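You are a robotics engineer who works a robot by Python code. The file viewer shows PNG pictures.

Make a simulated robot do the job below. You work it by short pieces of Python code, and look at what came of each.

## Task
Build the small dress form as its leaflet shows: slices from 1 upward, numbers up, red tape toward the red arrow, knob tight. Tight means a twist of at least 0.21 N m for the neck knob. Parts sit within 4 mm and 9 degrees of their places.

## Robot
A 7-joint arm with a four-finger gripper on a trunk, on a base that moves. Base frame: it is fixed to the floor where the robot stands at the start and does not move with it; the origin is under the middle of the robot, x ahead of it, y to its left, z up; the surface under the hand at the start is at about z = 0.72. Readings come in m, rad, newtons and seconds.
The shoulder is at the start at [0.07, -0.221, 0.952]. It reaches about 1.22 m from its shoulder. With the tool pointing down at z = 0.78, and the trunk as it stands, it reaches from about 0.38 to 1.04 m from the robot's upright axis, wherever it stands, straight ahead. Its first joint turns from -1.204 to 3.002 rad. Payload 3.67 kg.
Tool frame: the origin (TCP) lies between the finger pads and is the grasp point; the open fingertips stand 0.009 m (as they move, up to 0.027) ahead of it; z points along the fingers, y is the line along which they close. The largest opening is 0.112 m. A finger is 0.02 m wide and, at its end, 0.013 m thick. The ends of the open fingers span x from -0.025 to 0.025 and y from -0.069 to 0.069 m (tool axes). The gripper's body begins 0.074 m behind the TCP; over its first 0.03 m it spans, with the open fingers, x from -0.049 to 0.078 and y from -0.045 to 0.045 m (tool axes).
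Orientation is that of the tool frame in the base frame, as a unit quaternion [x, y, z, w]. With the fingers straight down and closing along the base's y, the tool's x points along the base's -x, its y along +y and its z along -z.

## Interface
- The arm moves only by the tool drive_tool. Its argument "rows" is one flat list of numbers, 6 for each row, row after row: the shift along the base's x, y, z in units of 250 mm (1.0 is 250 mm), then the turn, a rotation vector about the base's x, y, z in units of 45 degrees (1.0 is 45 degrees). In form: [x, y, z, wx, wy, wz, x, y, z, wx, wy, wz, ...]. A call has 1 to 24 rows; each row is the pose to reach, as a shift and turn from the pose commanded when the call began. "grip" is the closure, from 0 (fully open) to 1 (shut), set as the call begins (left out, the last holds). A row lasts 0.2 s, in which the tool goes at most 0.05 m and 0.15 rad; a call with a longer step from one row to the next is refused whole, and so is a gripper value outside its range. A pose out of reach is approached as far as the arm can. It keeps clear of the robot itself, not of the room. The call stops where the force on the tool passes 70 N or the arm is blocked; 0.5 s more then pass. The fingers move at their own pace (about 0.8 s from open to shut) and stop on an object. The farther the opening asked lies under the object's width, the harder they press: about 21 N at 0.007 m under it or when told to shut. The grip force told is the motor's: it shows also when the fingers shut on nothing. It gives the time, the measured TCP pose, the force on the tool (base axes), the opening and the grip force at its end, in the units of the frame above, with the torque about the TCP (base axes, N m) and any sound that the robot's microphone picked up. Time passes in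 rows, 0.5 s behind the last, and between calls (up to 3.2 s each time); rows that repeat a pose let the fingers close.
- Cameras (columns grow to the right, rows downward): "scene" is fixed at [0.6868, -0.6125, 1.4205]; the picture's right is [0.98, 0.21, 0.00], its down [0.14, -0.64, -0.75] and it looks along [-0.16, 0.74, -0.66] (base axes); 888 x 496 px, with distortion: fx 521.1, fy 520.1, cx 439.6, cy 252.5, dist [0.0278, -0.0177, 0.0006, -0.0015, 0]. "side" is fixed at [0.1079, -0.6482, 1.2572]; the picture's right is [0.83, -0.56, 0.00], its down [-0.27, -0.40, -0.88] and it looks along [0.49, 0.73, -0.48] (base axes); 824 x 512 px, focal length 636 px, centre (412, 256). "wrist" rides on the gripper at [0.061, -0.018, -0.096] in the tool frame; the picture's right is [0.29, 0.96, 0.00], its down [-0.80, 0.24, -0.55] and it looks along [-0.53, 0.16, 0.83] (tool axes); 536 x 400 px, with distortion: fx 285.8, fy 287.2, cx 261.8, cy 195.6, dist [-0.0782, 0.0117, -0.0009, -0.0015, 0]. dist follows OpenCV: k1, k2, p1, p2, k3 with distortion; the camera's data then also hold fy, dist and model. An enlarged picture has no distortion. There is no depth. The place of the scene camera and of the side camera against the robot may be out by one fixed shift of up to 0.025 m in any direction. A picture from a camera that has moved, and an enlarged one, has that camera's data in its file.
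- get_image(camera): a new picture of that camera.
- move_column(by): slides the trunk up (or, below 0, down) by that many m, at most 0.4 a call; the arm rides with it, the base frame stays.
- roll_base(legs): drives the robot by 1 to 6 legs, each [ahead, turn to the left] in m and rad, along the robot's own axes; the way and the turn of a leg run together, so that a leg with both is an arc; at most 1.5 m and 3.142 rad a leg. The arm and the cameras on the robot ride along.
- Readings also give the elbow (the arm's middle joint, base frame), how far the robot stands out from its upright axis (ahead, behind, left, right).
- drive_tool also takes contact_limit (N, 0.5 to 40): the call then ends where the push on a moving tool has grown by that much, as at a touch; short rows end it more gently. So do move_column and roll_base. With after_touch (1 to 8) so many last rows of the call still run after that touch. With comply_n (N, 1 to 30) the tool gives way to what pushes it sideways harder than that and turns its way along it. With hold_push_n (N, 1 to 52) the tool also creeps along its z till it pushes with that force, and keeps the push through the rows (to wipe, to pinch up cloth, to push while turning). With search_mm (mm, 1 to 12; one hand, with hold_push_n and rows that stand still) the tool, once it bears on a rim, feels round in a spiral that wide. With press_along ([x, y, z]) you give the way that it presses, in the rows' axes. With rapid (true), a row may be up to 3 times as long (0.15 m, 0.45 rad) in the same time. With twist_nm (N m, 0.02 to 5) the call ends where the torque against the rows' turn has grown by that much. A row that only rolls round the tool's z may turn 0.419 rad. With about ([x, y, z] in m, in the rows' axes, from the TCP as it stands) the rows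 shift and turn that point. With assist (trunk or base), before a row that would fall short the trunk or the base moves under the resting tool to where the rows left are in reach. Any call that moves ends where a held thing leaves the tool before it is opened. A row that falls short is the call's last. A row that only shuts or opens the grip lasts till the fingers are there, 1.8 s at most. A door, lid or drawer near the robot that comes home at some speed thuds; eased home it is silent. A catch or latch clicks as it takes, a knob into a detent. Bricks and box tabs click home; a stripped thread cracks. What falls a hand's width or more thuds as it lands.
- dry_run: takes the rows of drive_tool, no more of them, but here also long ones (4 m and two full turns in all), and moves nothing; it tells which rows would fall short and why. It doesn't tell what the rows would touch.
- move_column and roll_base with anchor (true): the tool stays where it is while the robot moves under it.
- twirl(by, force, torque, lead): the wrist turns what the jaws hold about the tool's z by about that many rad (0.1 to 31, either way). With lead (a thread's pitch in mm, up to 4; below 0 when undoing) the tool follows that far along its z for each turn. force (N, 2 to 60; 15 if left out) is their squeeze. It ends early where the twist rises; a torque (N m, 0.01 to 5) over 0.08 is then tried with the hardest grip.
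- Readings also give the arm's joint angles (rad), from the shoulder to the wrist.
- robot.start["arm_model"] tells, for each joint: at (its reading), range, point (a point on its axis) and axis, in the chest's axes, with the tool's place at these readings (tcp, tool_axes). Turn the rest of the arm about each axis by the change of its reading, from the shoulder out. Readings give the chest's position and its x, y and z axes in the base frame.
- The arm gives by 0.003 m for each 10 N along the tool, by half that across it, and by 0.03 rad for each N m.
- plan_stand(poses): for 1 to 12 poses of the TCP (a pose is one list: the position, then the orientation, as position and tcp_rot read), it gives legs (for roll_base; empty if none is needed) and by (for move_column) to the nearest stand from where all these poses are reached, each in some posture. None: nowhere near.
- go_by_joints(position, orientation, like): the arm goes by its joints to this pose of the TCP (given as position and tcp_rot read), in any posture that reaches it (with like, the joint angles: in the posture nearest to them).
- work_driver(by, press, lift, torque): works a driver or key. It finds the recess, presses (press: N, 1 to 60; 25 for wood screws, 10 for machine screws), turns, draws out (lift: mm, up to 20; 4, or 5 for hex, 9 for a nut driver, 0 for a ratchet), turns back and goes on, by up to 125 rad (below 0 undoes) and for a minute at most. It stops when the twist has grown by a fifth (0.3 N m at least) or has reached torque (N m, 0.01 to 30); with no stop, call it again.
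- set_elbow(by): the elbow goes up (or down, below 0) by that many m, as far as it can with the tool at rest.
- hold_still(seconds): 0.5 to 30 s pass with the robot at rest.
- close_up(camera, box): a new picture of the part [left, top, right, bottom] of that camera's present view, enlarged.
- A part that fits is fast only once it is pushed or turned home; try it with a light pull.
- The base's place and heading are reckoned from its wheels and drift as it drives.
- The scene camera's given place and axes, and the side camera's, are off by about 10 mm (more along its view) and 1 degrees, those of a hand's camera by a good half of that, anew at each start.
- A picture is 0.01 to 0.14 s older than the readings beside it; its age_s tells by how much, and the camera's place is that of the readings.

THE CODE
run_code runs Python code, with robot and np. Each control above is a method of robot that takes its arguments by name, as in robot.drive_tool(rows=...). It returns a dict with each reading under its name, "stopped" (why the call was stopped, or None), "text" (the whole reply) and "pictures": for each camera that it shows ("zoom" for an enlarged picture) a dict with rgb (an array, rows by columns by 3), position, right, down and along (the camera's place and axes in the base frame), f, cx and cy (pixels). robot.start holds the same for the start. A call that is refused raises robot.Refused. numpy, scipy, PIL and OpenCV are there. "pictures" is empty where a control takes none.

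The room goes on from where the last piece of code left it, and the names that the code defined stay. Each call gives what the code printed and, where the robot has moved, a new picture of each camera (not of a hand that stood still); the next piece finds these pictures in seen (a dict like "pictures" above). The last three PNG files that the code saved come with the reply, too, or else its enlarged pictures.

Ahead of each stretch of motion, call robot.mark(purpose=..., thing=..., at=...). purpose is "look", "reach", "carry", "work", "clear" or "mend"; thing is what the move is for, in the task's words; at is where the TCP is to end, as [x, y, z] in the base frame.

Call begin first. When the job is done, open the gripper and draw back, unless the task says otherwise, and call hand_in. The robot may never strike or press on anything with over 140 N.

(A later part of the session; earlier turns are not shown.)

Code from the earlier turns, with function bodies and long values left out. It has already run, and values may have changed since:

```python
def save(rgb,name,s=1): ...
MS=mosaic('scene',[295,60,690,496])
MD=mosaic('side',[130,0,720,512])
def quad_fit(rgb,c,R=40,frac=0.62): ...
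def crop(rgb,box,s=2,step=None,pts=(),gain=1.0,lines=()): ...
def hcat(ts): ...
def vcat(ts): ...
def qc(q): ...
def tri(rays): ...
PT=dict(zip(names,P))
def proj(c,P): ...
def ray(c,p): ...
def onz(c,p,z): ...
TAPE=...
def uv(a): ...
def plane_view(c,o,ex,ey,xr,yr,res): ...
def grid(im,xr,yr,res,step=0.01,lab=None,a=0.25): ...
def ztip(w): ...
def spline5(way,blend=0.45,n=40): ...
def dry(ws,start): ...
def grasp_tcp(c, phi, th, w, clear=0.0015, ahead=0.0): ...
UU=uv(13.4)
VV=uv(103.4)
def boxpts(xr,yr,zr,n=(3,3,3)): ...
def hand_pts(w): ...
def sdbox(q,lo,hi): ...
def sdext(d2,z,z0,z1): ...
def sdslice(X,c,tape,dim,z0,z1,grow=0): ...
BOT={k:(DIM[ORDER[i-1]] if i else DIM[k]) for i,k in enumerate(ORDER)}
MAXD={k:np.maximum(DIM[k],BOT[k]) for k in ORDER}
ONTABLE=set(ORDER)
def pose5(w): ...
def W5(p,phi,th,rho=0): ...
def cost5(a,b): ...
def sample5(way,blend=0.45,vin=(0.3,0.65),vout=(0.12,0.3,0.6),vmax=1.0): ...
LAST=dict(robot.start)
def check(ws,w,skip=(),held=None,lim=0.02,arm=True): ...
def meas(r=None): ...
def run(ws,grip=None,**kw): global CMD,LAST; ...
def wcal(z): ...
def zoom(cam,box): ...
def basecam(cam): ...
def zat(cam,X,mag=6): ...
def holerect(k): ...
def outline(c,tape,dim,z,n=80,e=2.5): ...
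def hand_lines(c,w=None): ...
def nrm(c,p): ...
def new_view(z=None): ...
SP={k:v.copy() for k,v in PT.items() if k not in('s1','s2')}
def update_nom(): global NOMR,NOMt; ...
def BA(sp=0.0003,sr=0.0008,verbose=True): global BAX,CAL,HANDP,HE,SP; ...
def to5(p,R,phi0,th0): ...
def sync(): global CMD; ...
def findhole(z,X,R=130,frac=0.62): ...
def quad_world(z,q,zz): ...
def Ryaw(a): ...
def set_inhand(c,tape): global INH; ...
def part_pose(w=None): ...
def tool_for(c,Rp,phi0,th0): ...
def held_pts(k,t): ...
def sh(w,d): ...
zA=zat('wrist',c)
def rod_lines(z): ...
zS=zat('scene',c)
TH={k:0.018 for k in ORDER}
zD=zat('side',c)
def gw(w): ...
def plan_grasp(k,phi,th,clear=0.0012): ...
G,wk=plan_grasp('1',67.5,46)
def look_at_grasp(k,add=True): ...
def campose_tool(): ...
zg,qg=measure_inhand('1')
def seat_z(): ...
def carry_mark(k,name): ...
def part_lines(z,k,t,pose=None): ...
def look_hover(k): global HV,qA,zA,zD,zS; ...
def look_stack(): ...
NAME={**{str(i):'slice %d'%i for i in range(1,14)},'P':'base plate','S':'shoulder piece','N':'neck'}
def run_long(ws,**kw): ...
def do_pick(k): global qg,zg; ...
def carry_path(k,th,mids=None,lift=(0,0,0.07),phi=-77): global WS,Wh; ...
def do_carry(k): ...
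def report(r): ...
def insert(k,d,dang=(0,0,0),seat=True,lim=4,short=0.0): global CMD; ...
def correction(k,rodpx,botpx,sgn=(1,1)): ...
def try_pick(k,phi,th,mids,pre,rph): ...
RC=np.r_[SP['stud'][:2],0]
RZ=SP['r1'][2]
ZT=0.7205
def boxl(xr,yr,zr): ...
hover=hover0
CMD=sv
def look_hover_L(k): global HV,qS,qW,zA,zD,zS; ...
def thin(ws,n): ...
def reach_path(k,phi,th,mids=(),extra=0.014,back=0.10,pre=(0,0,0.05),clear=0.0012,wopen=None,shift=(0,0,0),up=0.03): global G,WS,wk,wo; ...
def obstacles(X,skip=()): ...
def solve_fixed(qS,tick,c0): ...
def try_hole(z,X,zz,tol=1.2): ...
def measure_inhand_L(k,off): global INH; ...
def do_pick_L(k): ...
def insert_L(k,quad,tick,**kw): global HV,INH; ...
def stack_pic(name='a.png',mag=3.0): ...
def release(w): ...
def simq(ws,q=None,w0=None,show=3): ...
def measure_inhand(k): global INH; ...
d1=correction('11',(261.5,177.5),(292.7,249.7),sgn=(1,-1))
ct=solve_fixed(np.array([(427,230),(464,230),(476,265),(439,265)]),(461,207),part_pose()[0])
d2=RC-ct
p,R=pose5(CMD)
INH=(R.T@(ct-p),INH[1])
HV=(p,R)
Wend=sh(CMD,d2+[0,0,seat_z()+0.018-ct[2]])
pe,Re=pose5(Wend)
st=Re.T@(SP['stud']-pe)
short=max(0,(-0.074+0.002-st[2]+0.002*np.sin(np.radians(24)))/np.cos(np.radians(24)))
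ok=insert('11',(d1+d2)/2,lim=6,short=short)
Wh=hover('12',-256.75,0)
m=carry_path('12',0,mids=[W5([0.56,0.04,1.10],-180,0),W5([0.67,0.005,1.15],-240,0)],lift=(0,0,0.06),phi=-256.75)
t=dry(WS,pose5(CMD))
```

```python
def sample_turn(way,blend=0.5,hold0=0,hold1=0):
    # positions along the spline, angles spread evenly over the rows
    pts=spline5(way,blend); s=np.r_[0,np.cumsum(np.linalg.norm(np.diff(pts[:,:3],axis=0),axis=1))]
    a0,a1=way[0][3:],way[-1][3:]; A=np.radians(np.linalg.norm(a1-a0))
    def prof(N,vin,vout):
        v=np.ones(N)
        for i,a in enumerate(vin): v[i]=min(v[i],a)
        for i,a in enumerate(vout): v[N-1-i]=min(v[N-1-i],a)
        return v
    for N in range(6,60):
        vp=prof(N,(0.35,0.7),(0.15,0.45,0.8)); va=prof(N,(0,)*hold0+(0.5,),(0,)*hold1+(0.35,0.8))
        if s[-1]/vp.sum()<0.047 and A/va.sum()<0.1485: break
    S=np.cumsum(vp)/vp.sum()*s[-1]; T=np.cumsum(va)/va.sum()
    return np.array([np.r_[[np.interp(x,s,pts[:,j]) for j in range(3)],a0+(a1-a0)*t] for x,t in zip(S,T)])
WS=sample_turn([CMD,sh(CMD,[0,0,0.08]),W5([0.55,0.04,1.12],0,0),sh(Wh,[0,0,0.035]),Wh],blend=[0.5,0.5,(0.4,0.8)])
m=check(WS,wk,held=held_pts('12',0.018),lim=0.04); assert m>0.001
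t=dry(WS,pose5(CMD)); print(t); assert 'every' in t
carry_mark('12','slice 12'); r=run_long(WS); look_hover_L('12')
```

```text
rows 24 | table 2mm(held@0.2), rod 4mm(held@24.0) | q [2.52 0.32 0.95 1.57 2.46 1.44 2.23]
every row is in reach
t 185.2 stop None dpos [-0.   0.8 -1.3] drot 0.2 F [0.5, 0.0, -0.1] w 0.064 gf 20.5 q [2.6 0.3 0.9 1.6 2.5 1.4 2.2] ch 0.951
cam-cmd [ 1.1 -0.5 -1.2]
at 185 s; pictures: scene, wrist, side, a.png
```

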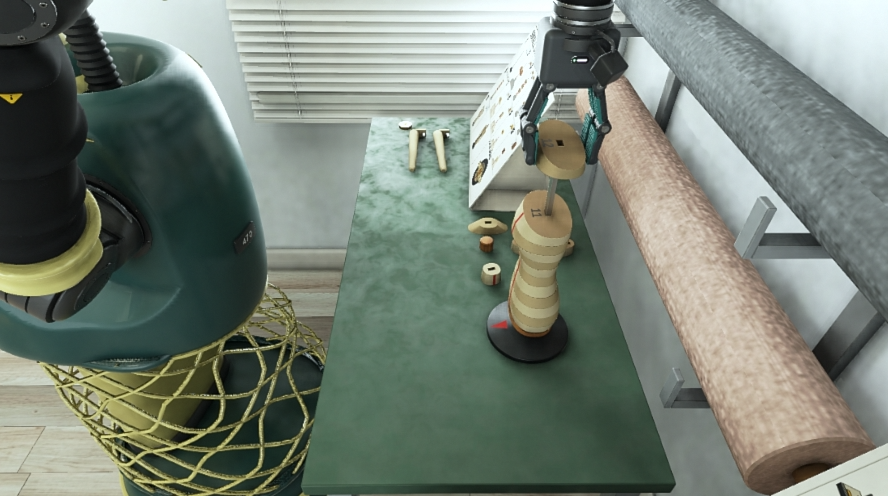

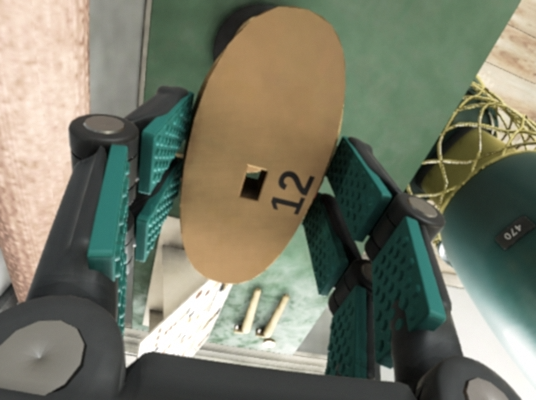

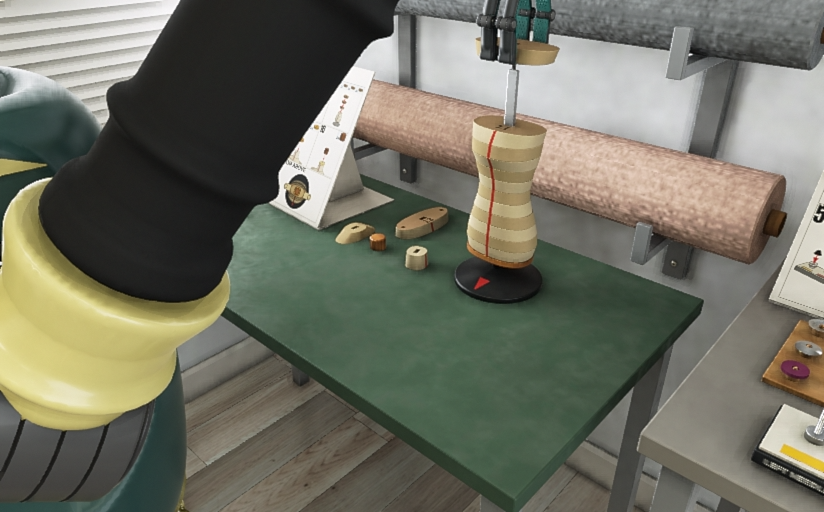

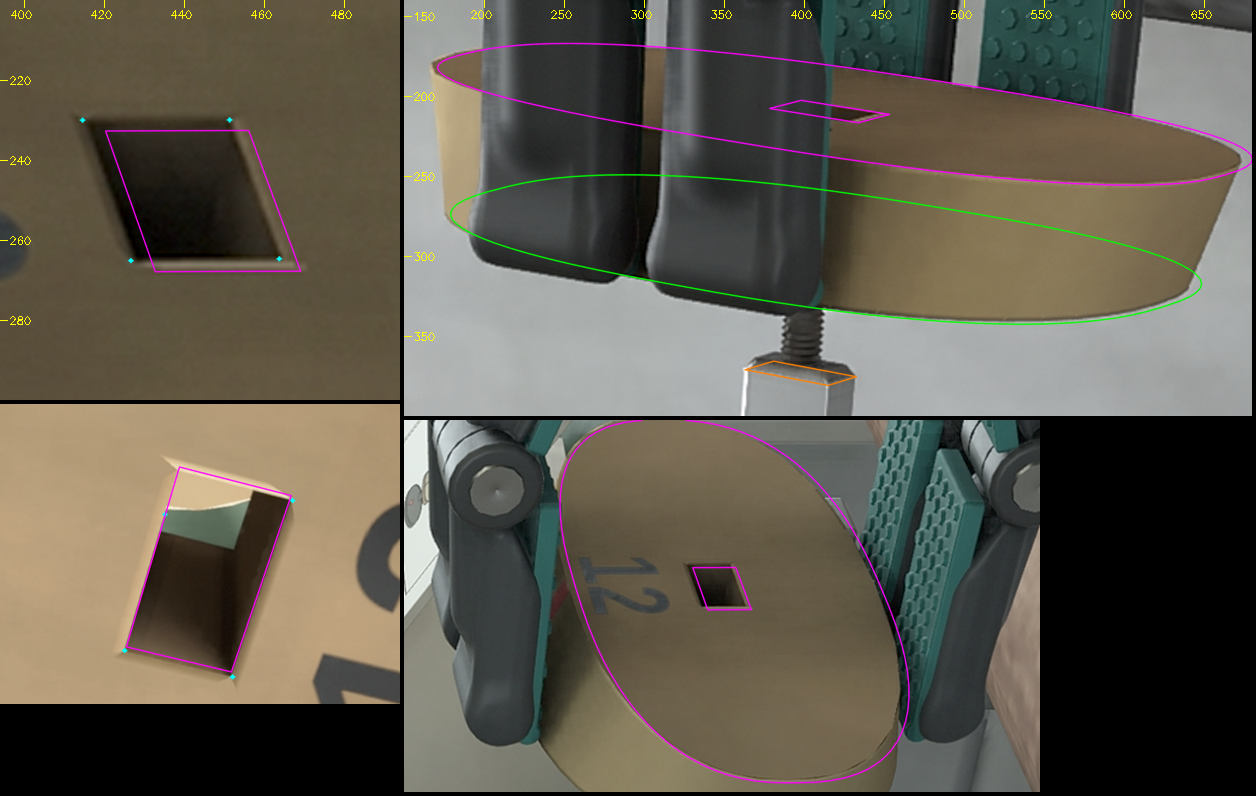

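```python
ok=insert_L('12',[(415,230),(451.5,230),(464,264.7),(427,265)],(453.2,210.5),lim=6); assert ok
CMD[2]-=0.0007
def reach_top(k,phi,mids=(),wopen=None,clear=0.0009,rise=0.11,pre=0.08,G_=None):
    global G,wk,wo,WS
    if G_ is None: G,wk=plan_grasp(k,phi,0,clear)
    else: G,wk=G_
    wo=wopen or max(wk+0.014,LAST['width']+0.01)
    WS=sample_turn([CMD,sh(CMD,[0,0,rise])]+[W5(m,0,0) for m in mids]+[sh(G,[0,0,pre]),G],blend=[(0.25,0.5)]+[0.5]*len(mids)+[(0.5,0.5)],hold0=3,hold1=2)
    return check(WS,wo,lim=0.025)
m=reach_top('13',TAPE['13']+90-360-180,mids=[(0.70,0.17,1.10)],rise=0.125,pre=0.12)
print(wk,wo,G); t=dry(WS,pose5(CMD)); print(t)
```

```text
fixed-cam hole [ 0.7003 -0.0008  1.086 ] res [ 0.   0.2 -0.1 -0.1]
corr [-0.0633  0.1146  0.    ]
t 187.9 stop None dpos [0.8 0.1 0.3] drot 0.3 F [0.0, 0.4, 0.6] w 0.064 gf 21.0 q [2.5 0.3 0.9 1.6 2.5 1.4 2.2] ch 0.951
t 189.6 stop None dpos [-0.3  0.2 -0.5] drot 0.3 F [0.4, 0.2, -1.1] w 0.064 gf 20.9 q [2.5 0.3 0.8 1.7 2.4 1.3 2.2] ch 0.951
rows 17 | stack 12 -19mm(forearm@17.0), stack 11 -2mm(forearm@17.0), rod -0mm(forearm@17.0), table 4mm(finger@17.0), on 13 10mm(finger@15.8), stack 10 16mm(forearm@17.0) | q [1.94 0.04 1.15 1.51 1.99 1.21 1.12]
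0.0536 0.074 [   0.7093    0.2233    0.7469 -168.65      0.        0.    ]
every row is in reach
at 190 s; pictures: scene, wrist, side
```

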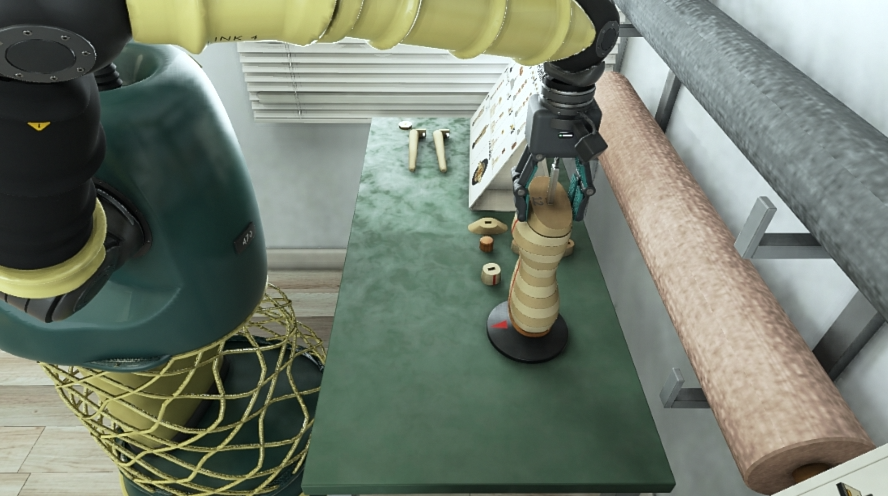

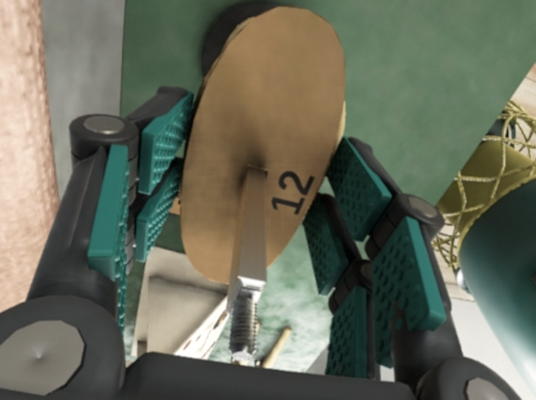

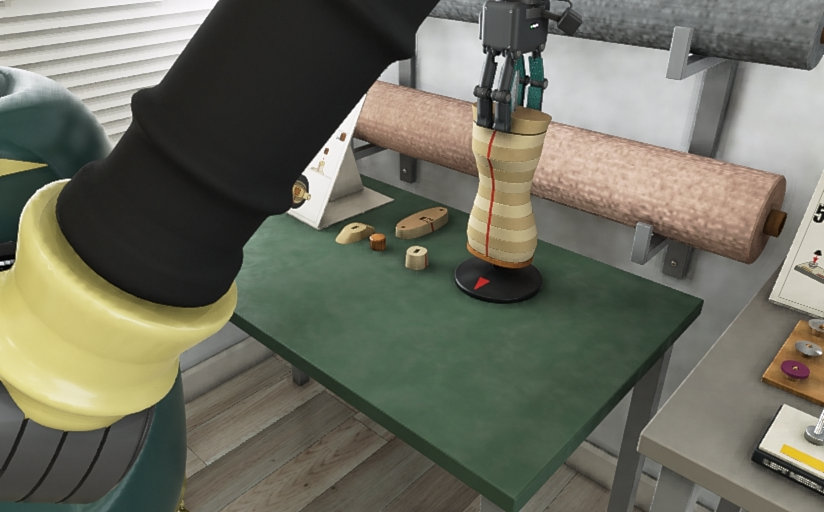

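```python
def reach_gen(G_,wk_,wopen,rise,mids=(),pre=(0,0,0.1),hold0=3,hold1=2,first=(0,0,0)):
    global G,wk,wo,WS
    G,wk,wo=G_,wk_,wopen
    WS=sample_turn([CMD,sh(CMD,np.array(first)+[0,0,rise])]+[W5(m,0,0) for m in mids]+[sh(G,pre),G],blend=[(0.25,0.5)]+[0.5]*len(mids)+[(0.5,0.5)],hold0=hold0,hold1=hold1)
    return check(WS,wo,lim=0.05)
for th in (30,38,46):
    G_,w_=plan_grasp('13',-168.65,th,0.0009)
    m=reach_gen(G_,w_,0.074,0.125,mids=[(0.66,0.19,1.08)],pre=(-0.005,0,0.13))
print(dry(WS,pose5(CMD)))
```

```text
rows 18 | table 4mm(finger@18.0), stack 12 4mm(finger@0.2), stack 11 6mm(finger@0.2), on 13 10mm(finger@16.5), rod 14mm(body@0.2), stack 10 24mm(finger@0.2), stack 9 42mm(finger@0.2) | q [2.13 0.   0.98 1.78 1.45 0.89 1.64]
rows 18 | table 3mm(finger@18.0), stack 12 4mm(finger@0.2), stack 11 6mm(finger@0.2), on 13 10mm(finger@16.5), rod 14mm(body@0.2), stack 10 24mm(finger@0.2), stack 9 42mm(finger@0.2), on S 43mm(knuckle@18.0), knob 49mm(body@18.0) | q [ 2.17 -0.02  0.93  1.85  1.24  0.87  1.86]
rows 19 | table 3mm(finger@19.0), stack 12 4mm(finger@0.2), stack 11 6mm(finger@0.2), on 13 10mm(finger@17.5), rod 14mm(body@0.2), stack 10 24mm(finger@0.2), knob 35mm(body@19.0), on S 36mm(knuckle@19.0), stack 9 42mm(finger@0.2) | q [ 2.18 -0.05  0.91  1.92  1.03  0.93  2.07]
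every row is in reach
at 190 s; pictures: scene, wrist, side
```

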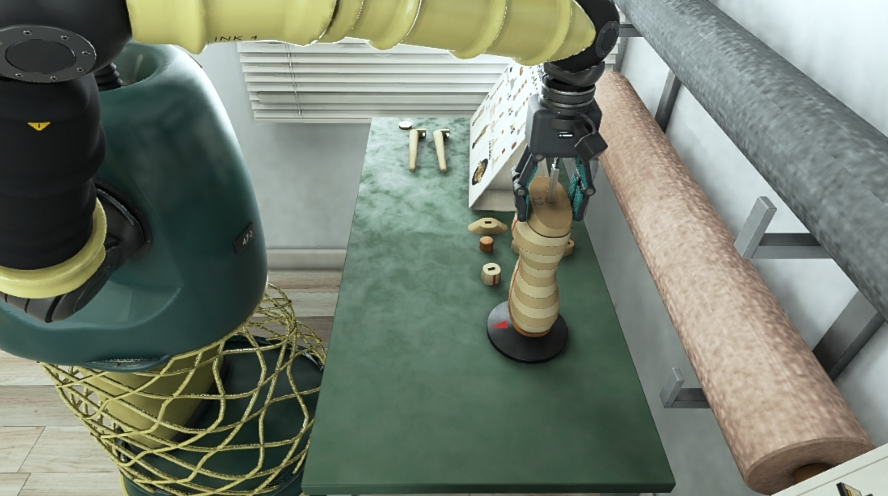

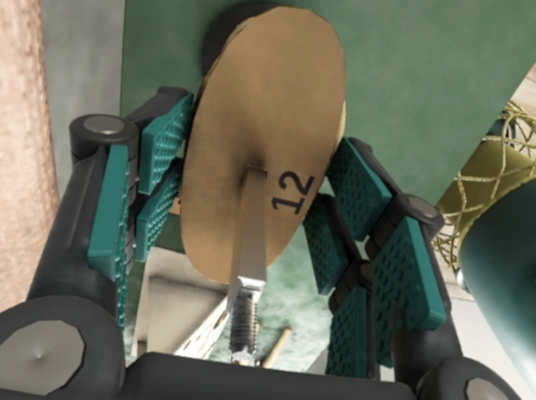

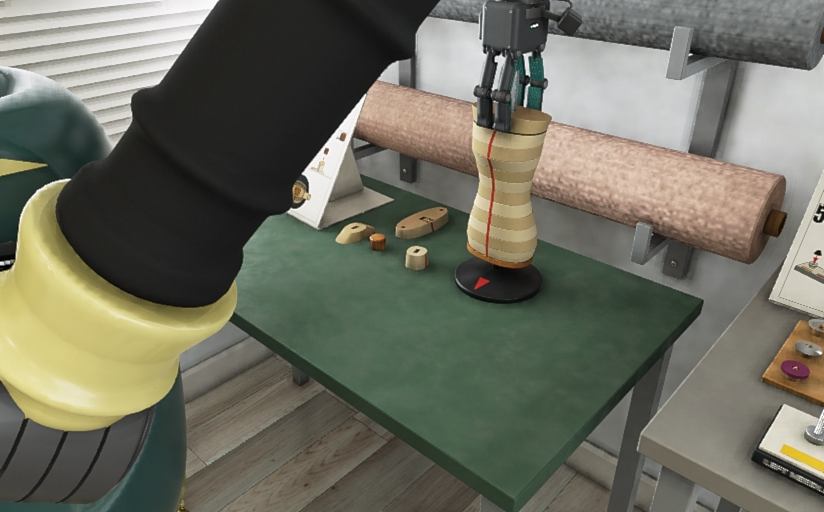

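```python
G_,w_=plan_grasp('13',-168.65,32,0.0009)
m=reach_gen(G_,w_,0.074,0.125,mids=[(0.66,0.19,1.08)],pre=(-0.005,0,0.13)); assert m>0.003
t=dry(WS,pose5(CMD)); print(t); assert 'every' in t
do_pick('13')
Wh=hover('13',-256.75,32); print(Wh)
WS=sample_turn([CMD,sh(CMD,[-0.005,0,0.12]),W5([0.69,0.16,1.14],0,0),sh(Wh,[0,0,0.03]),Wh],blend=[0.5,(0.45,0.5),(0.45,0.8)],hold0=3,hold1=1)
m=check(WS,wk,held=held_pts('13',0.018),lim=0.04); assert m>0.001
t=dry(WS,pose5(CMD)); print(t); assert 'every' in t
do_carry('13')
```

```text
rows 18 | table 4mm(finger@18.0), stack 12 4mm(finger@0.2), stack 11 6mm(finger@0.2), on 13 10mm(finger@16.5), rod 14mm(body@0.2), stack 10 24mm(finger@0.2), stack 9 42mm(finger@0.2), on S 48mm(knuckle@18.0) | q [ 2.14 -0.    0.96  1.8   1.4   0.88  1.69]
every row is in reach
t 190.5 stop None dpos [-0.3 -0.   0.5] drot 0.3 F [-0.4, 0.1, 0.3] w 0.0743 gf 0.0 q [2.5 0.3 0.8 1.7 2.4 1.3 2.2] ch 0.951
t 194.5 stop None dpos [ 0.1 -0.3  0.7] drot 0.2 F [-0.7, -0.3, 0.7] w 0.0743 gf 0.1 q [ 2.3 -0.1  0.8  1.8  1.5  0.7  1.7] ch 0.951
cam-cmd [ 0.9  1.1 -0.2]
hole-map mm [0.86 2.56 0.  ] yaw err 1.53 size 14.70 7.46
t 195.3 stop None dpos [ 0.2 -0.4  0.9] drot 0.1 F [-0.5, -0.5, 1.3] w 0.0521 gf 20.9 q [ 2.3 -0.1  0.8  1.8  1.5  0.7  1.7] ch 0.951
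width 0.0521 expected 0.0536
in hand [-0.0158  0.0004  0.0115] tape 283.64 size 14.75 7.38
[   0.702    -0.0078    1.105  -259.3519   31.9342    0.1002]
rows 17 | table 3mm(held@0.2), rod 3mm(held@17.0), knob 36mm(held@1.5) | q [2.59 0.1  0.85 1.53 2.23 1.69 2.29]
every row is in reach
t 199.3 stop None dpos [0.3 1.8 1. ] drot 0.3 F [0.0, -0.2, 0.3] w 0.0521 gf 20.5 q [2.7 0.  0.7 1.5 2.3 1.6 2.2] ch 0.952
cam-cmd [ 0.6 -0.1 -0.1]
at 199 s; pictures: scene, wrist, side, a.png
```

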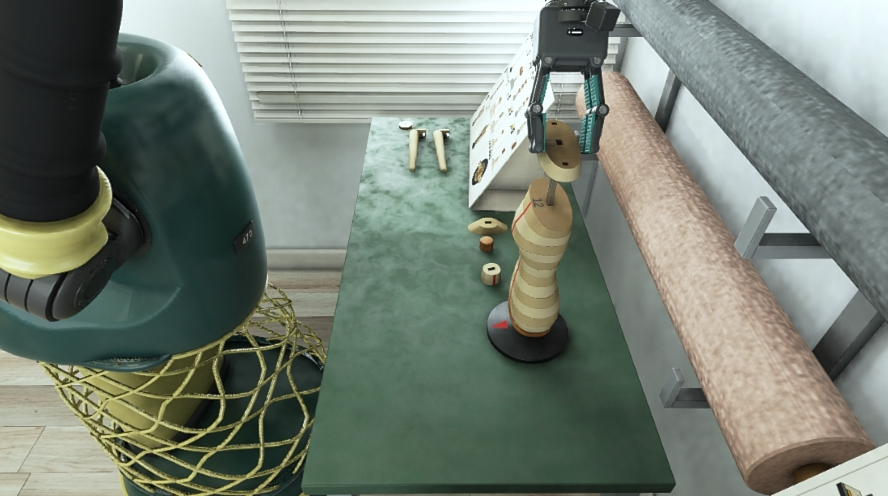

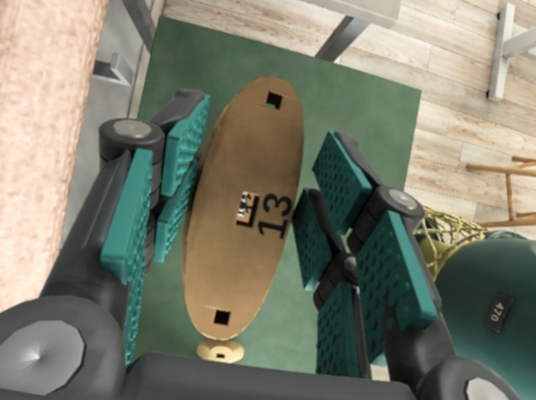

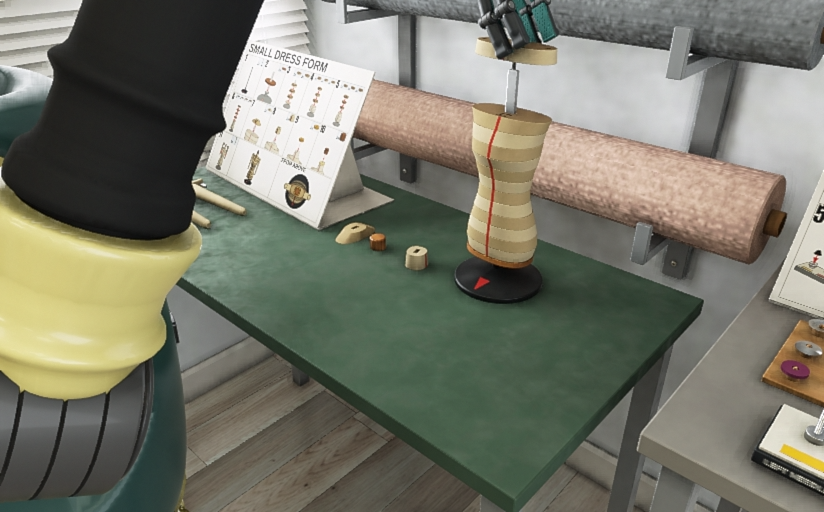

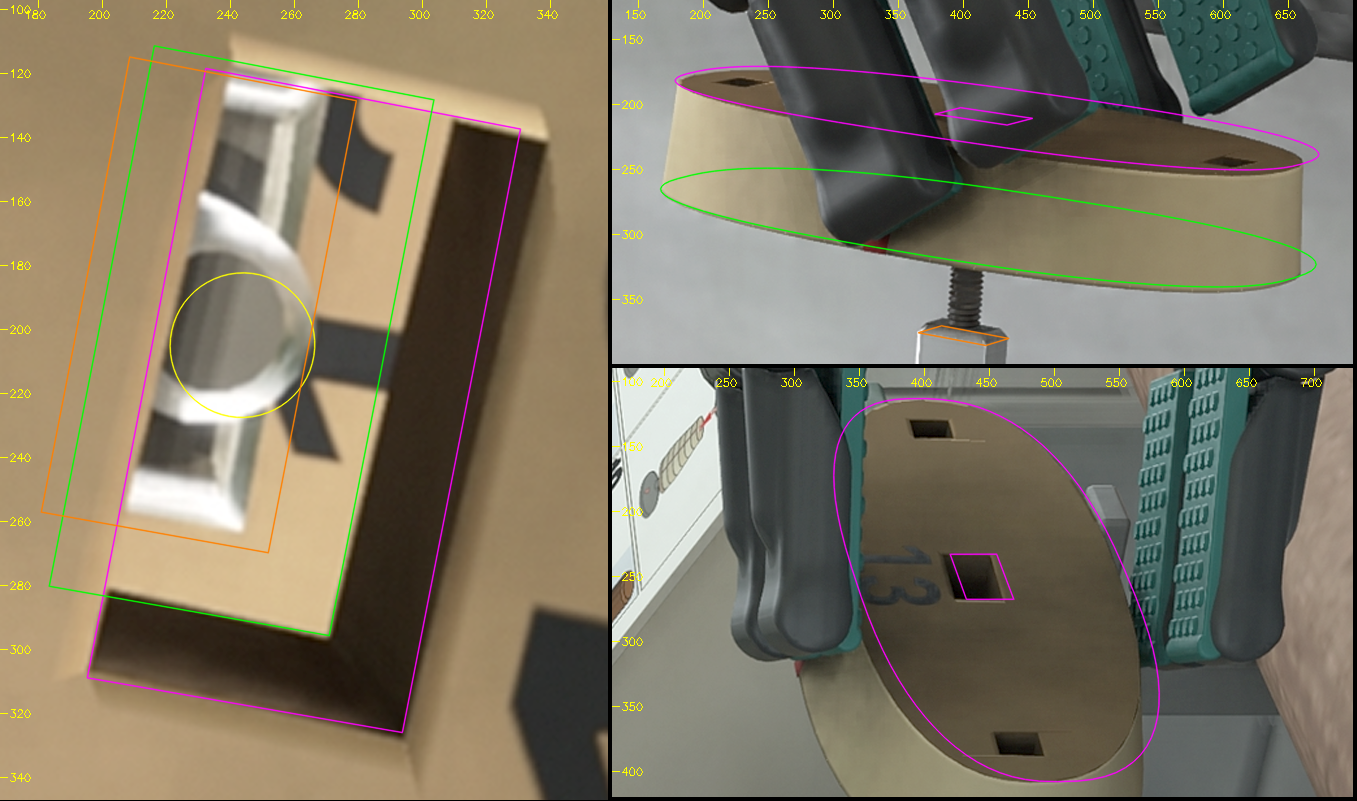

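```python
def hole_px(z,u,R=30): 
    im=np.pad(z['rgb'],((200,200),(200,200),(0,0)),mode='edge'); return qc(quad_fit(im,np.array(u)+200,R=R,frac=0.7)-200)
A=[hole_px(zS,(404.5,136.5)),hole_px(zS,(472,378.5))]; B=[hole_px(zD,(231,182.5)),hole_px(zD,(605,244))]; print(A,B)
H=[tri([ray(zS,a),ray(zD,b)]) for a,b in zip(A,B)]; print(H)
e=H[0]-H[1]; yaw=np.degrees(np.arctan2(e[1],e[0])); ct=(H[0]+H[1])/2; print(yaw,np.degrees(np.arcsin(e[2]/np.linalg.norm(e))),np.linalg.norm(e),ct,(RC-ct)[:2]*1000)
hb=quad_world(zA,np.array([(239.5,121),(339,142),(295,328.5),(196,309)]),(HV[0]+HV[1]@INH[0])[2]); print(hb)
rod=onz(zA,(244.3,263.3),RZ)+0.00352*UU-0.00703*VV; e=onz(zA,(271,126),RZ)-onz(zA,(244.3,263.3),RZ); print('wrist corr',(rod-hb[0])[:2]*1000,'rod yaw',np.degrees(np.arctan2(e[1],e[0])))
```

```text
[array([405.2126, 136.5148]), array([471.5304, 378.5845])] [array([258.8945, 202.2538]), array([611.8293, 239.2666])]
[array([0.6908, 0.0425, 1.0858]), array([ 0.7087, -0.053 ,  1.088 ])]
100.60528051292629 -1.2581522037335808 0.0971876500274225 [ 0.6997 -0.0053  1.0869] [0.5305 4.6012]
(array([ 0.7005, -0.0008,  1.0868]), np.float64(101.11224076683358), np.float64(14.536475660992112), np.float64(7.70409865375229))
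wrist corr [ 0.7333 -0.1359] rod yaw -76.73408894442957
at 199 s; pictures: none, as the robot has not moved
```

```python
H=[tri([ray(zS,a),ray(zD,b)]) for a,b in zip(A,[(231,182.5),(605,244)])]; print(H)
e=H[0]-H[1]; yaw=np.degrees(np.arctan2(e[1],e[0])); ct=(H[0]+H[1])/2; print(yaw,np.degrees(np.arcsin(e[2]/np.linalg.norm(e))),np.linalg.norm(e),ct,(RC-ct)[:2]*1000)
```

```text
[array([0.69  , 0.0491, 1.0862]), array([ 0.7088, -0.051 ,  1.0867])]
100.64489918882583 -0.2923955422540531 0.1018486614060118 [ 0.6994 -0.001   1.0864] [0.8727 0.3124]
at 199 s; pictures: none, as the robot has not moved
```

```python
p,R=pose5(CMD); INH=(R.T@(ct-p),R.T@Ryaw(190.65)); HV=(p,R)
ok=insert('13',np.array([0.0008,0.0001,0]),dang=np.array([2.6,0,0]),lim=6); assert ok
ims=[]
for k,X in (('S',PT['S']),('N',PT['N']),('K',np.array([0.6,0.194,0.74]))):
    z=zat('scene',X); u=proj(z,X)[0]; ims.append(crop(z['rgb'],[u[0]-130,u[1]-70,u[0]+130,u[1]+130],1.7,gain=1.2,step=0))
z=zat('wrist',PT['S'],4); 
save(vcat([hcat(ims),crop(z['rgb'],[0,0,536,400],1,step=0)]),'a.png')
```

```text
t 202.0 stop None dpos [-0.9 -0.4 -0.1] drot 0.4 F [-0.6, -0.1, -1.0] w 0.0521 gf 21.0 q [2.6 0.  0.7 1.6 2.3 1.5 2.2] ch 0.952
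t 203.5 stop None dpos [-0.4  0.8  2. ] drot 0.2 F [-1.3, 1.0, -0.4] w 0.0521 gf 20.7 q [2.6 0.  0.7 1.6 2.3 1.5 2.3] ch 0.952
at 204 s; pictures: scene, wrist, side, a.png
```

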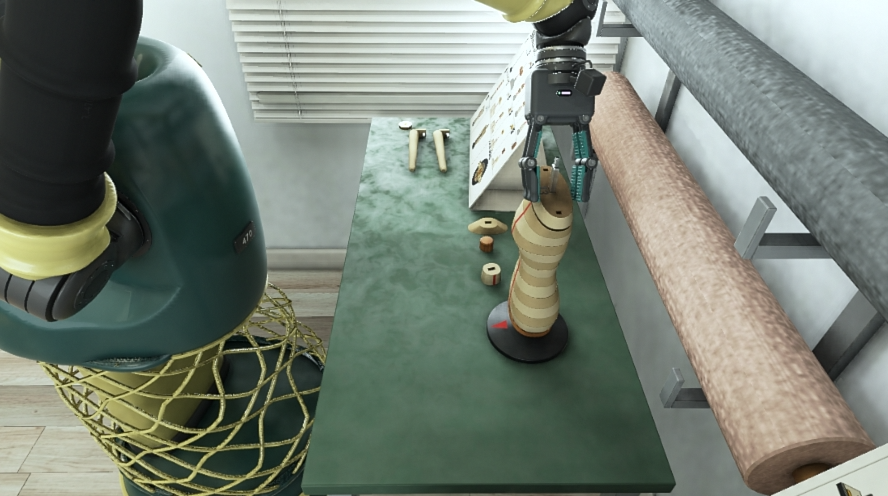

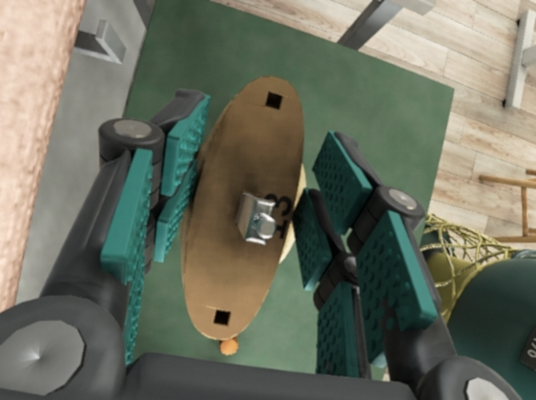

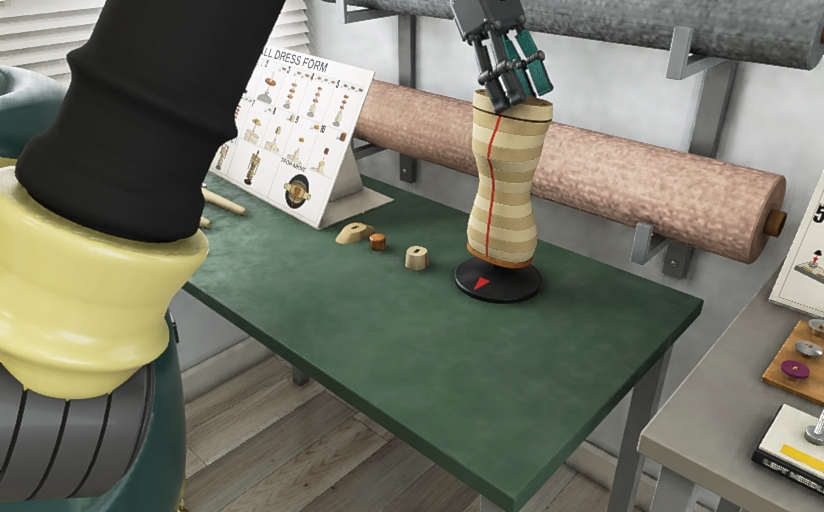

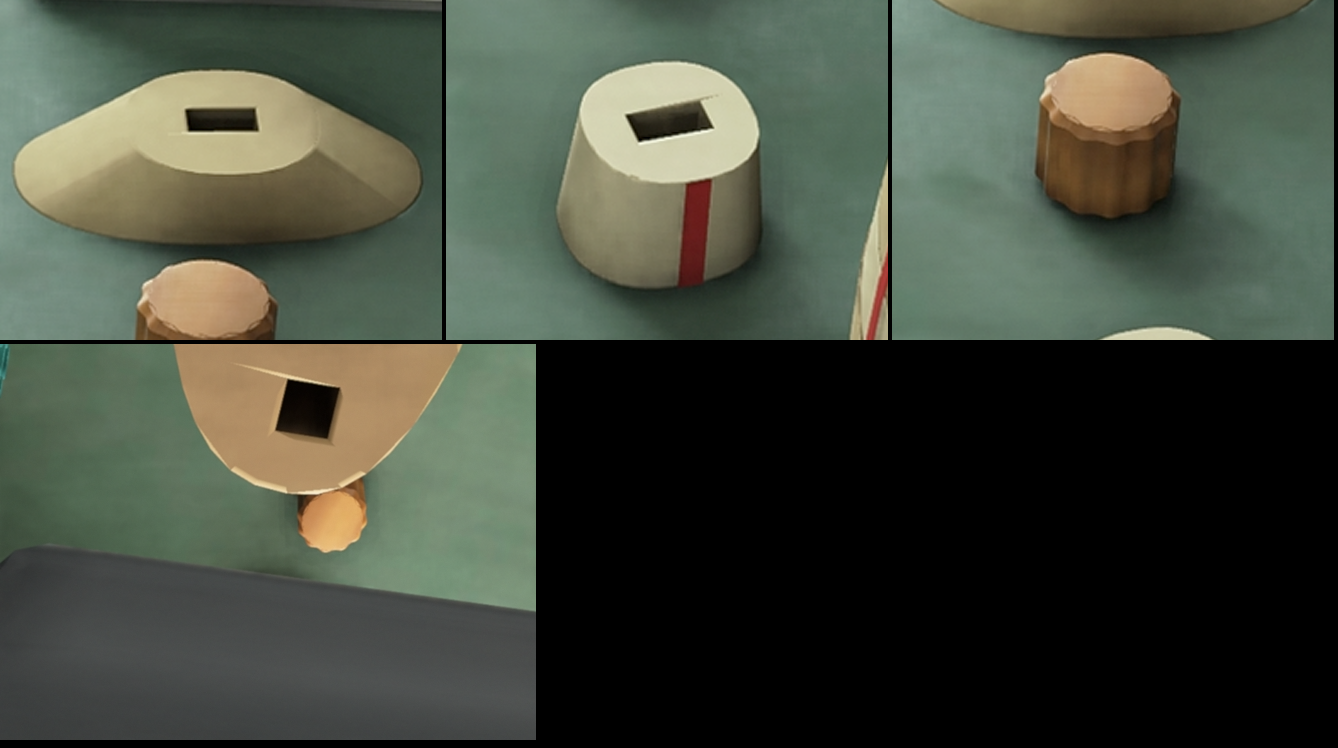

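```python
ts=[]
for k in ('S','N'):
    xr,yr=(-0.05,0.05),(-0.03,0.03); o=PT[k].copy(); o[2]=ZT
    ts.append(grid(plane_view(MS,o,uv(TAPE[k]-90),uv(TAPE[k]),xr,yr,0.0002),xr,yr,0.0002,0.005,k))
print(PT['S'],PT['N'])
zs_=zat('scene',np.array([0.6,0.194,0.74])); 
t1=crop(MS['rgb'],[1100,1040,1200,1165],3.5,gain=1.3); t2=crop(MD['rgb'],[1425,1390,1550,1520],3.5,gain=1.3); t3=crop(MS['rgb'],[610,355,715,430],3.5,gain=1.3)
save(vcat([hcat(ts),hcat([t1,t2,t3])]),'a.png')
```

```text
[0.591  0.2672 0.7341] [0.6205 0.1129 0.7462]
at 204 s; pictures: a.png
```

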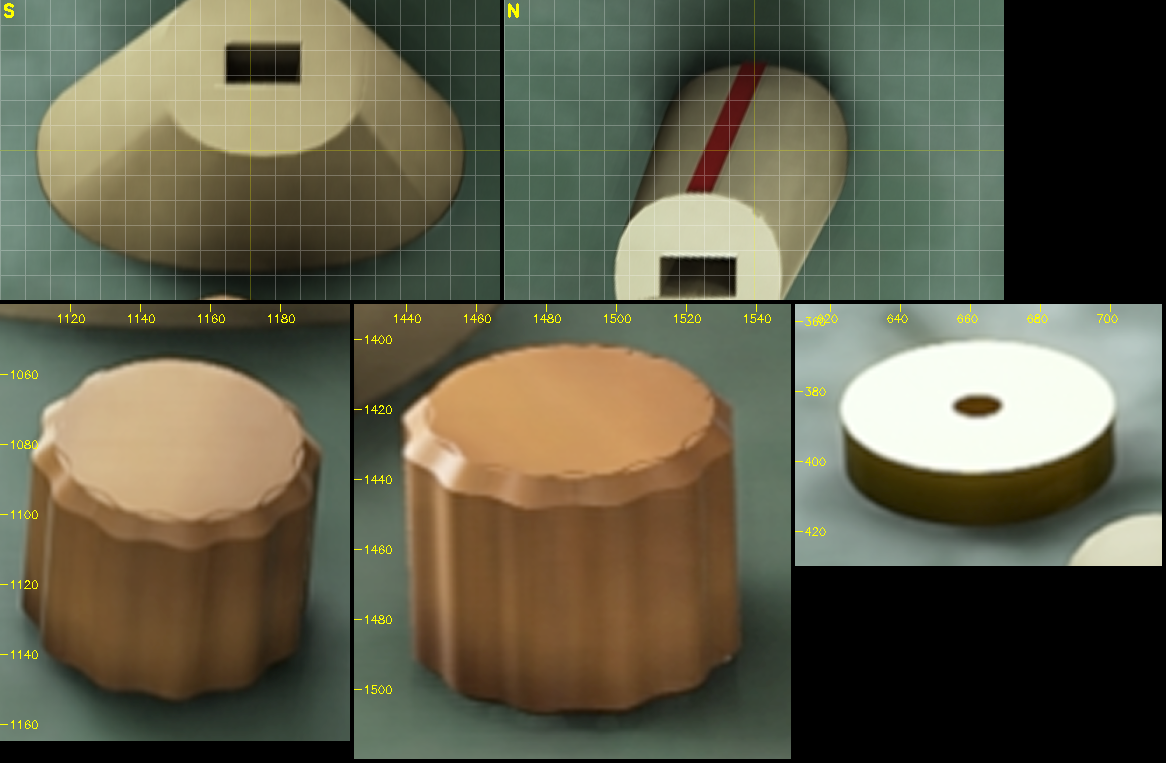

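```python
KN=tri([ray(MS,(1151,1078.7)),ray(MD,(1487.5,1420.5))]); print('knob top',KN,'dia',np.linalg.norm(onz(MS,(1108,1085),KN[2]-0.003)-onz(MS,(1191.5,1085),KN[2]-0.003)))
for zz in (0.728,0.730,0.732):
    WA=onz(MS,(662,384),zz); print('washer',WA,'dia',np.linalg.norm(onz(MS,(623,384),zz)-onz(MS,(701.5,384),zz)),'hole',np.linalg.norm(onz(MS,(655,384),zz)-onz(MS,(669,384),zz)),'front edge bottom v',onz(MS,(662,403),zz)@VV,onz(MS,(662,418),ZT)@VV)
TH['S']=0.014; TH['N']=0.026
BOT['S']=(42.5,20.6,23.8); BOT['N']=(19,16.8,18); MAXD['S']=np.array(BOT['S']); MAXD['N']=np.array(BOT['N'])
G_,w_=plan_grasp('S',-166,32,0.0009)
m=reach_gen(G_,w_,0.060,0.10,mids=[(0.60,0.20,1.06)],pre=(-0.005,-0.004,0.13),first=VV*0.04,hold0=2,hold1=3)
t=dry(WS,pose5(CMD)); print(t); assert 'every' in t and m>0.0025
release(wo)
robot.mark(purpose='reach',thing=NAME['S'],at=[float(x) for x in G[:3]])
r=run_long(WS)
z=zat('wrist',PT['S'],2.2); save(crop(z['rgb'],[0,0,536,400],1.5,step=0,lines=[proj(z,holerect('S'))]),'a.png')
```

```text
knob top [0.5983 0.1993 0.7423] dia 0.02812440241385026
washer [0.2995 0.6595 0.728 ] dia 0.03624579553838248 hole 0.0064642070787094014 front edge bottom v 0.5538982522788088 0.5537483987815269
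washer [0.3006 0.6558 0.73  ] dia 0.03614068412188849 hole 0.006445461126180054 front edge bottom v 0.5501243579339624 0.5537483987815269
washer [0.3017 0.6521 0.732 ] dia 0.03603557270539456 hole 0.006426715173650656 front edge bottom v 0.5463504635891163 0.5537483987815269
rows 18 | table 2mm(finger@18.0), stack 13 3mm(finger@0.2), leaflet 5mm(knuckle@18.0), stack 12 6mm(finger@0.2), on S 8mm(finger@16.8), knob 14mm(finger@16.8), rod 21mm(finger@2.5), stack 11 24mm(finger@0.2), stack 10 42mm(finger@0.2) | q [ 2.19 -0.09  1.05  1.96  1.36  0.94  1.9 ]
every row is in reach
Traceback (most recent call last):
  File "code83", line 9, in <module>
    t=dry(WS,pose5(CMD)); print(t); assert 'every' in t and m>0.0025
                                           ^^^^^^^^^^^^^^^^^^^^^^^^^
AssertionError
at 204 s; pictures: scene, wrist, side
```

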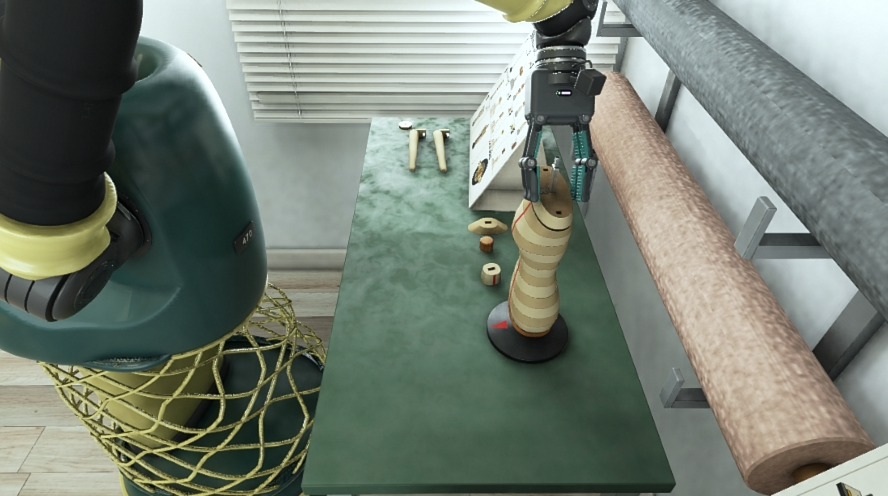

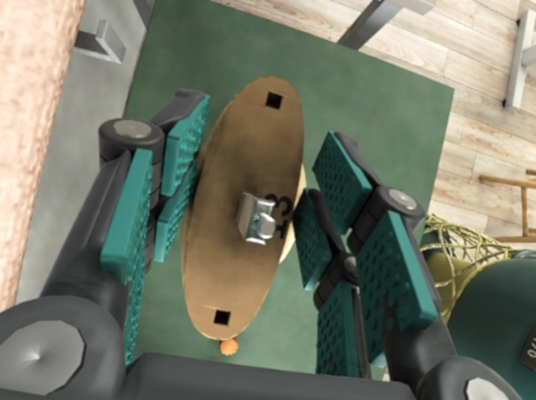

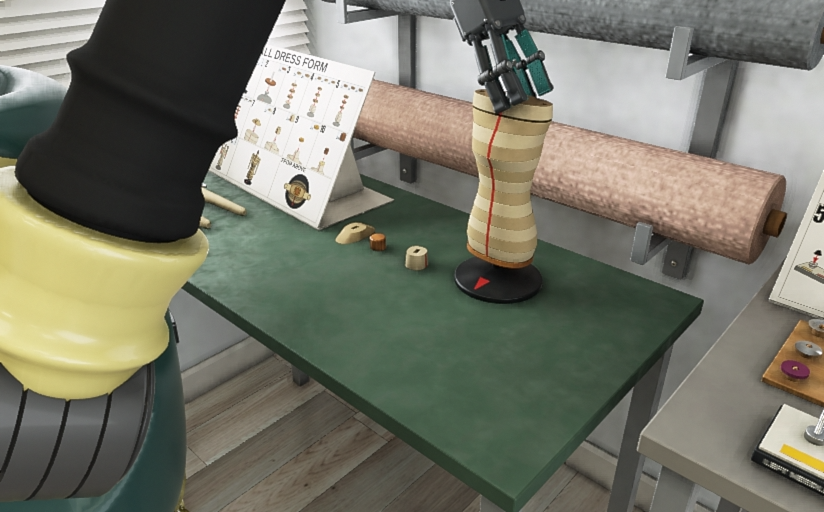

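```python
G_,w_=plan_grasp('S',-166,32,0.0011); G_=sh(G_,-VV*0.002)
m=reach_gen(G_,w_,0.060,0.10,mids=[(0.60,0.20,1.06)],pre=(-0.005,-0.004,0.13),first=VV*0.04,hold0=2,hold1=3)
release(wo)
robot.mark(purpose='reach',thing=NAME['S'],at=[float(x) for x in G[:3]])
r=run_long(WS)
z=zat('wrist',PT['S'],2.2); save(crop(z['rgb'],[0,0,536,400],1.5,step=0,lines=[proj(z,holerect('S'))]),'a.png')
```

```text
rows 18 | table 2mm(finger@18.0), stack 13 3mm(finger@0.2), stack 12 6mm(finger@0.2), on S 6mm(finger@16.8), leaflet 7mm(knuckle@18.0), knob 12mm(finger@16.5), rod 21mm(finger@2.5), stack 11 24mm(finger@0.2), stack 10 42mm(finger@0.2) | q [ 2.19 -0.09  1.05  1.96  1.35  0.94  1.9 ]
t 204.3 stop None dpos [-0.2  0.6  1.8] drot 0.2 F [-0.6, 0.5, -0.6] w 0.0601 gf 0.1 q [2.6 0.  0.7 1.6 2.3 1.5 2.3] ch 0.952
t 208.4 stop None dpos [-0.6  0.6  0.7] drot 0.3 F [-1.2, -0.4, 0.3] w 0.0601 gf 0.0 q [ 2.4 -0.2  0.9  2.   1.5  0.7  2. ] ch 0.953
at 208 s; pictures: scene, wrist, side, a.png
```

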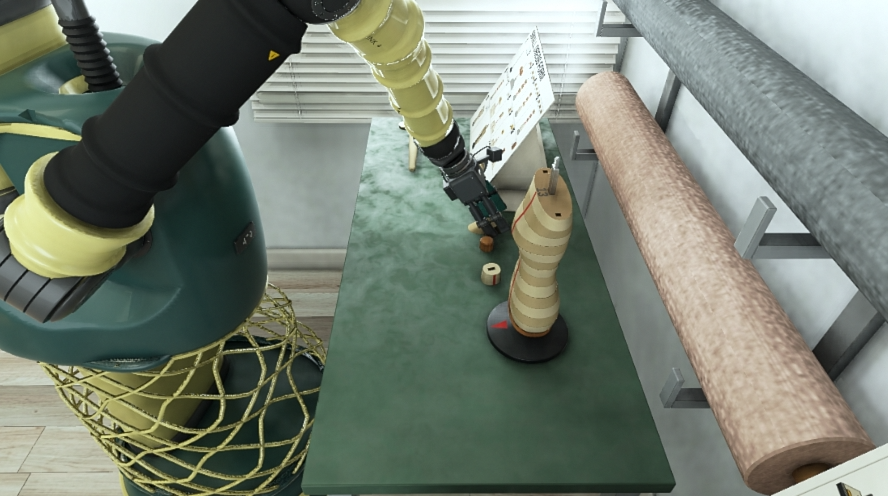

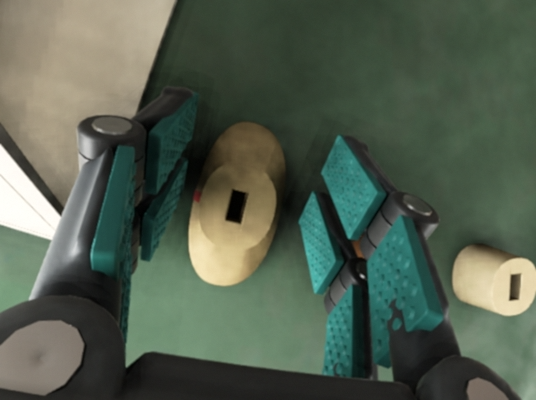

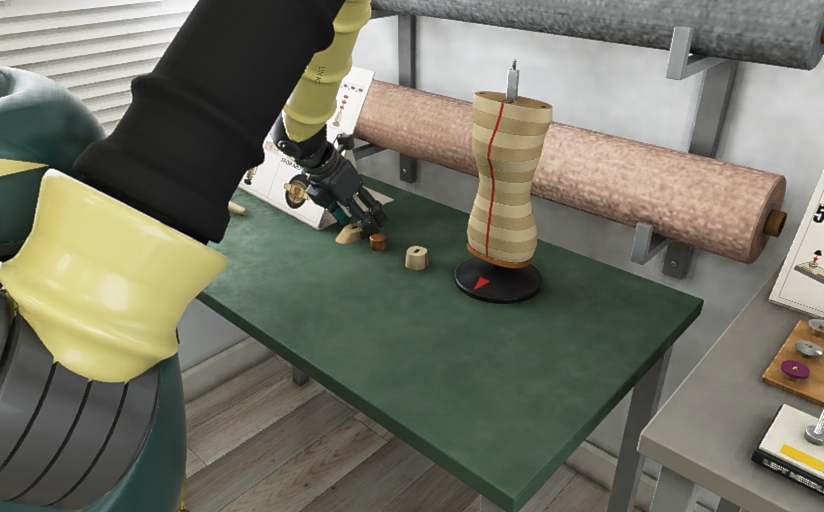

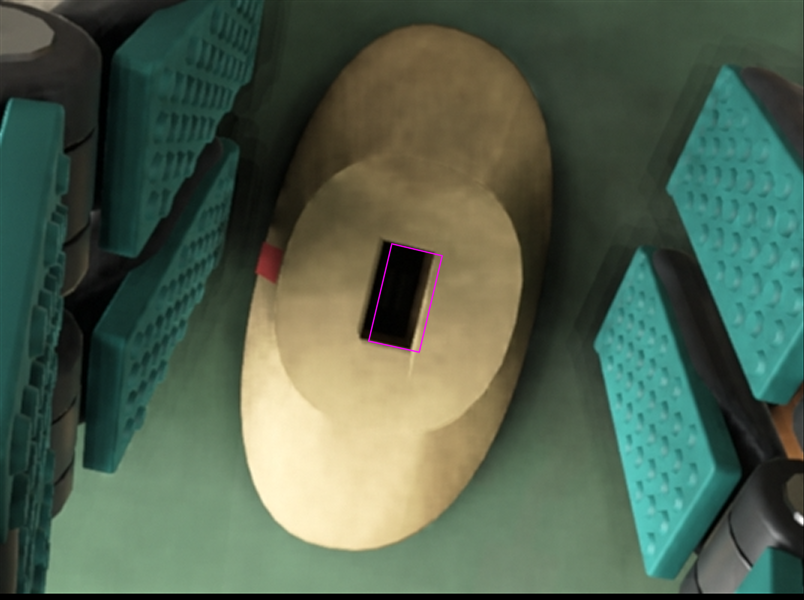

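```python
def close_and_measure(k):
    global zg,qg,INH
    r=run([CMD],grip=gw(wk-0.016)); print('width',r['width'],'expected',wk); assert abs(r['width']-wk)<0.004
    zg,qg=measure_inhand(k); ONTABLE.discard(k)
    R=pose5(CMD)[1]; INH=(INH[0],R.T@Ryaw(TAPE[k]))
close_and_measure('S')
Wh=hover('S',-76.75,32); print(Wh)
WS=sample_turn([CMD,sh(CMD,[0,-0.004,0.10]),W5([0.62,0.15,1.14],0,0),sh(Wh,[0,0,0.03]),Wh],blend=[(0.3,0.5),(0.45,0.5),(0.45,0.8)],hold0=4,hold1=1)
m=check(WS,wk,held=held_pts('S',0.014),lim=0.04); assert m>0.001
t=dry(WS,pose5(CMD)); print(t); assert 'every' in t
do_carry('S')
```

```text
t 209.3 stop None dpos [-1.4 -0.4  1.2] drot 0.3 F [-0.4, -0.2, 2.9] w 0.0424 gf 21.0 q [ 2.4 -0.2  0.9  2.   1.5  0.7  2. ] ch 0.953
width 0.0424 expected 0.0444
in hand [-0.0181 -0.0015  0.0164] tape 104.09 size 14.72 7.30
[  0.7002   0.0061   1.1065 -76.75    32.       0.    ]
rows 17 | table 3mm(held@0.2), rod 3mm(held@17.0), leaflet 14mm(knuckle@0.2), knob 20mm(finger@0.8) | q [ 1.99  0.61  1.65  1.6   2.31  1.45 -0.71]
every row is in reach
t 210.4 stop stopped in row 4: the held thing left the tool; the commanded pose is now the measured one dpos [-101.5  258.3 -313.3] drot 89.4 F [-0.9, 0.6, 0.8] w 0.0279 gf 0.1 q [ 2.4 -0.2  0.9  2.   1.5  0.7  1.9] ch 0.951
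  !! stopped in row 4: the held thing left the tool; the commanded pose is now the measured one
Traceback (most recent call last):
  File "code85", line 12, in <module>
    do_carry('S')
    ~~~~~~~~^^^^^
  File "code37", line 37, in do_carry
    carry_mark(k,NAME[k]); r=run_long(WS); assert abs(r['width']-wk)<0.005; look_hover(k)
                             ~~~~~~~~^^^^
  File "code37", line 10, in run_long
    assert not r['stopped'] and 'short' not in r['text'], r['text']
           ^^^^^^^^^^^^^^^^^^^^^^^^^^^^^^^^^^^^^^^^^^^^^
AssertionError: time_s: 210.4
position: [0.5987, 0.2644, 0.7932]
tcp_rot: [0.954, 0.115, 0.276, -0.036]
force: [-0.9, 0.6, 0.8]
torque: [0.05, -0.04, 0.03]
width: 0.0279
gripper_force: 0.1
joint angles: [2.409, -0.168, 0.948, 1.962, 1.527, 0.733, 1.878]
elbow: [0.4245, -0.1055, 1.3149]
joints allow a turn about the tool's z of: [1.047, -4.887]
trunk travel left (down, up): [-0.399, 0.441]
robot x, y, heading: [-0.0026, -0.0006, 0.001]
stands out: [0.639, 0.28, 0.304, 0.3]
chest position: [0.0003, -0.0014, 0.9512]
chest axes: [[1.0, 0.0, 0.0007], [0.0, 1.0, 0.0006], [-0.0007, -0.0006, 1.0]]
stopped in row 4: the held thing left the tool; the commanded pose is now the measured one
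at 210 s; pictures: scene, wrist, side, 476_zoom.png
```

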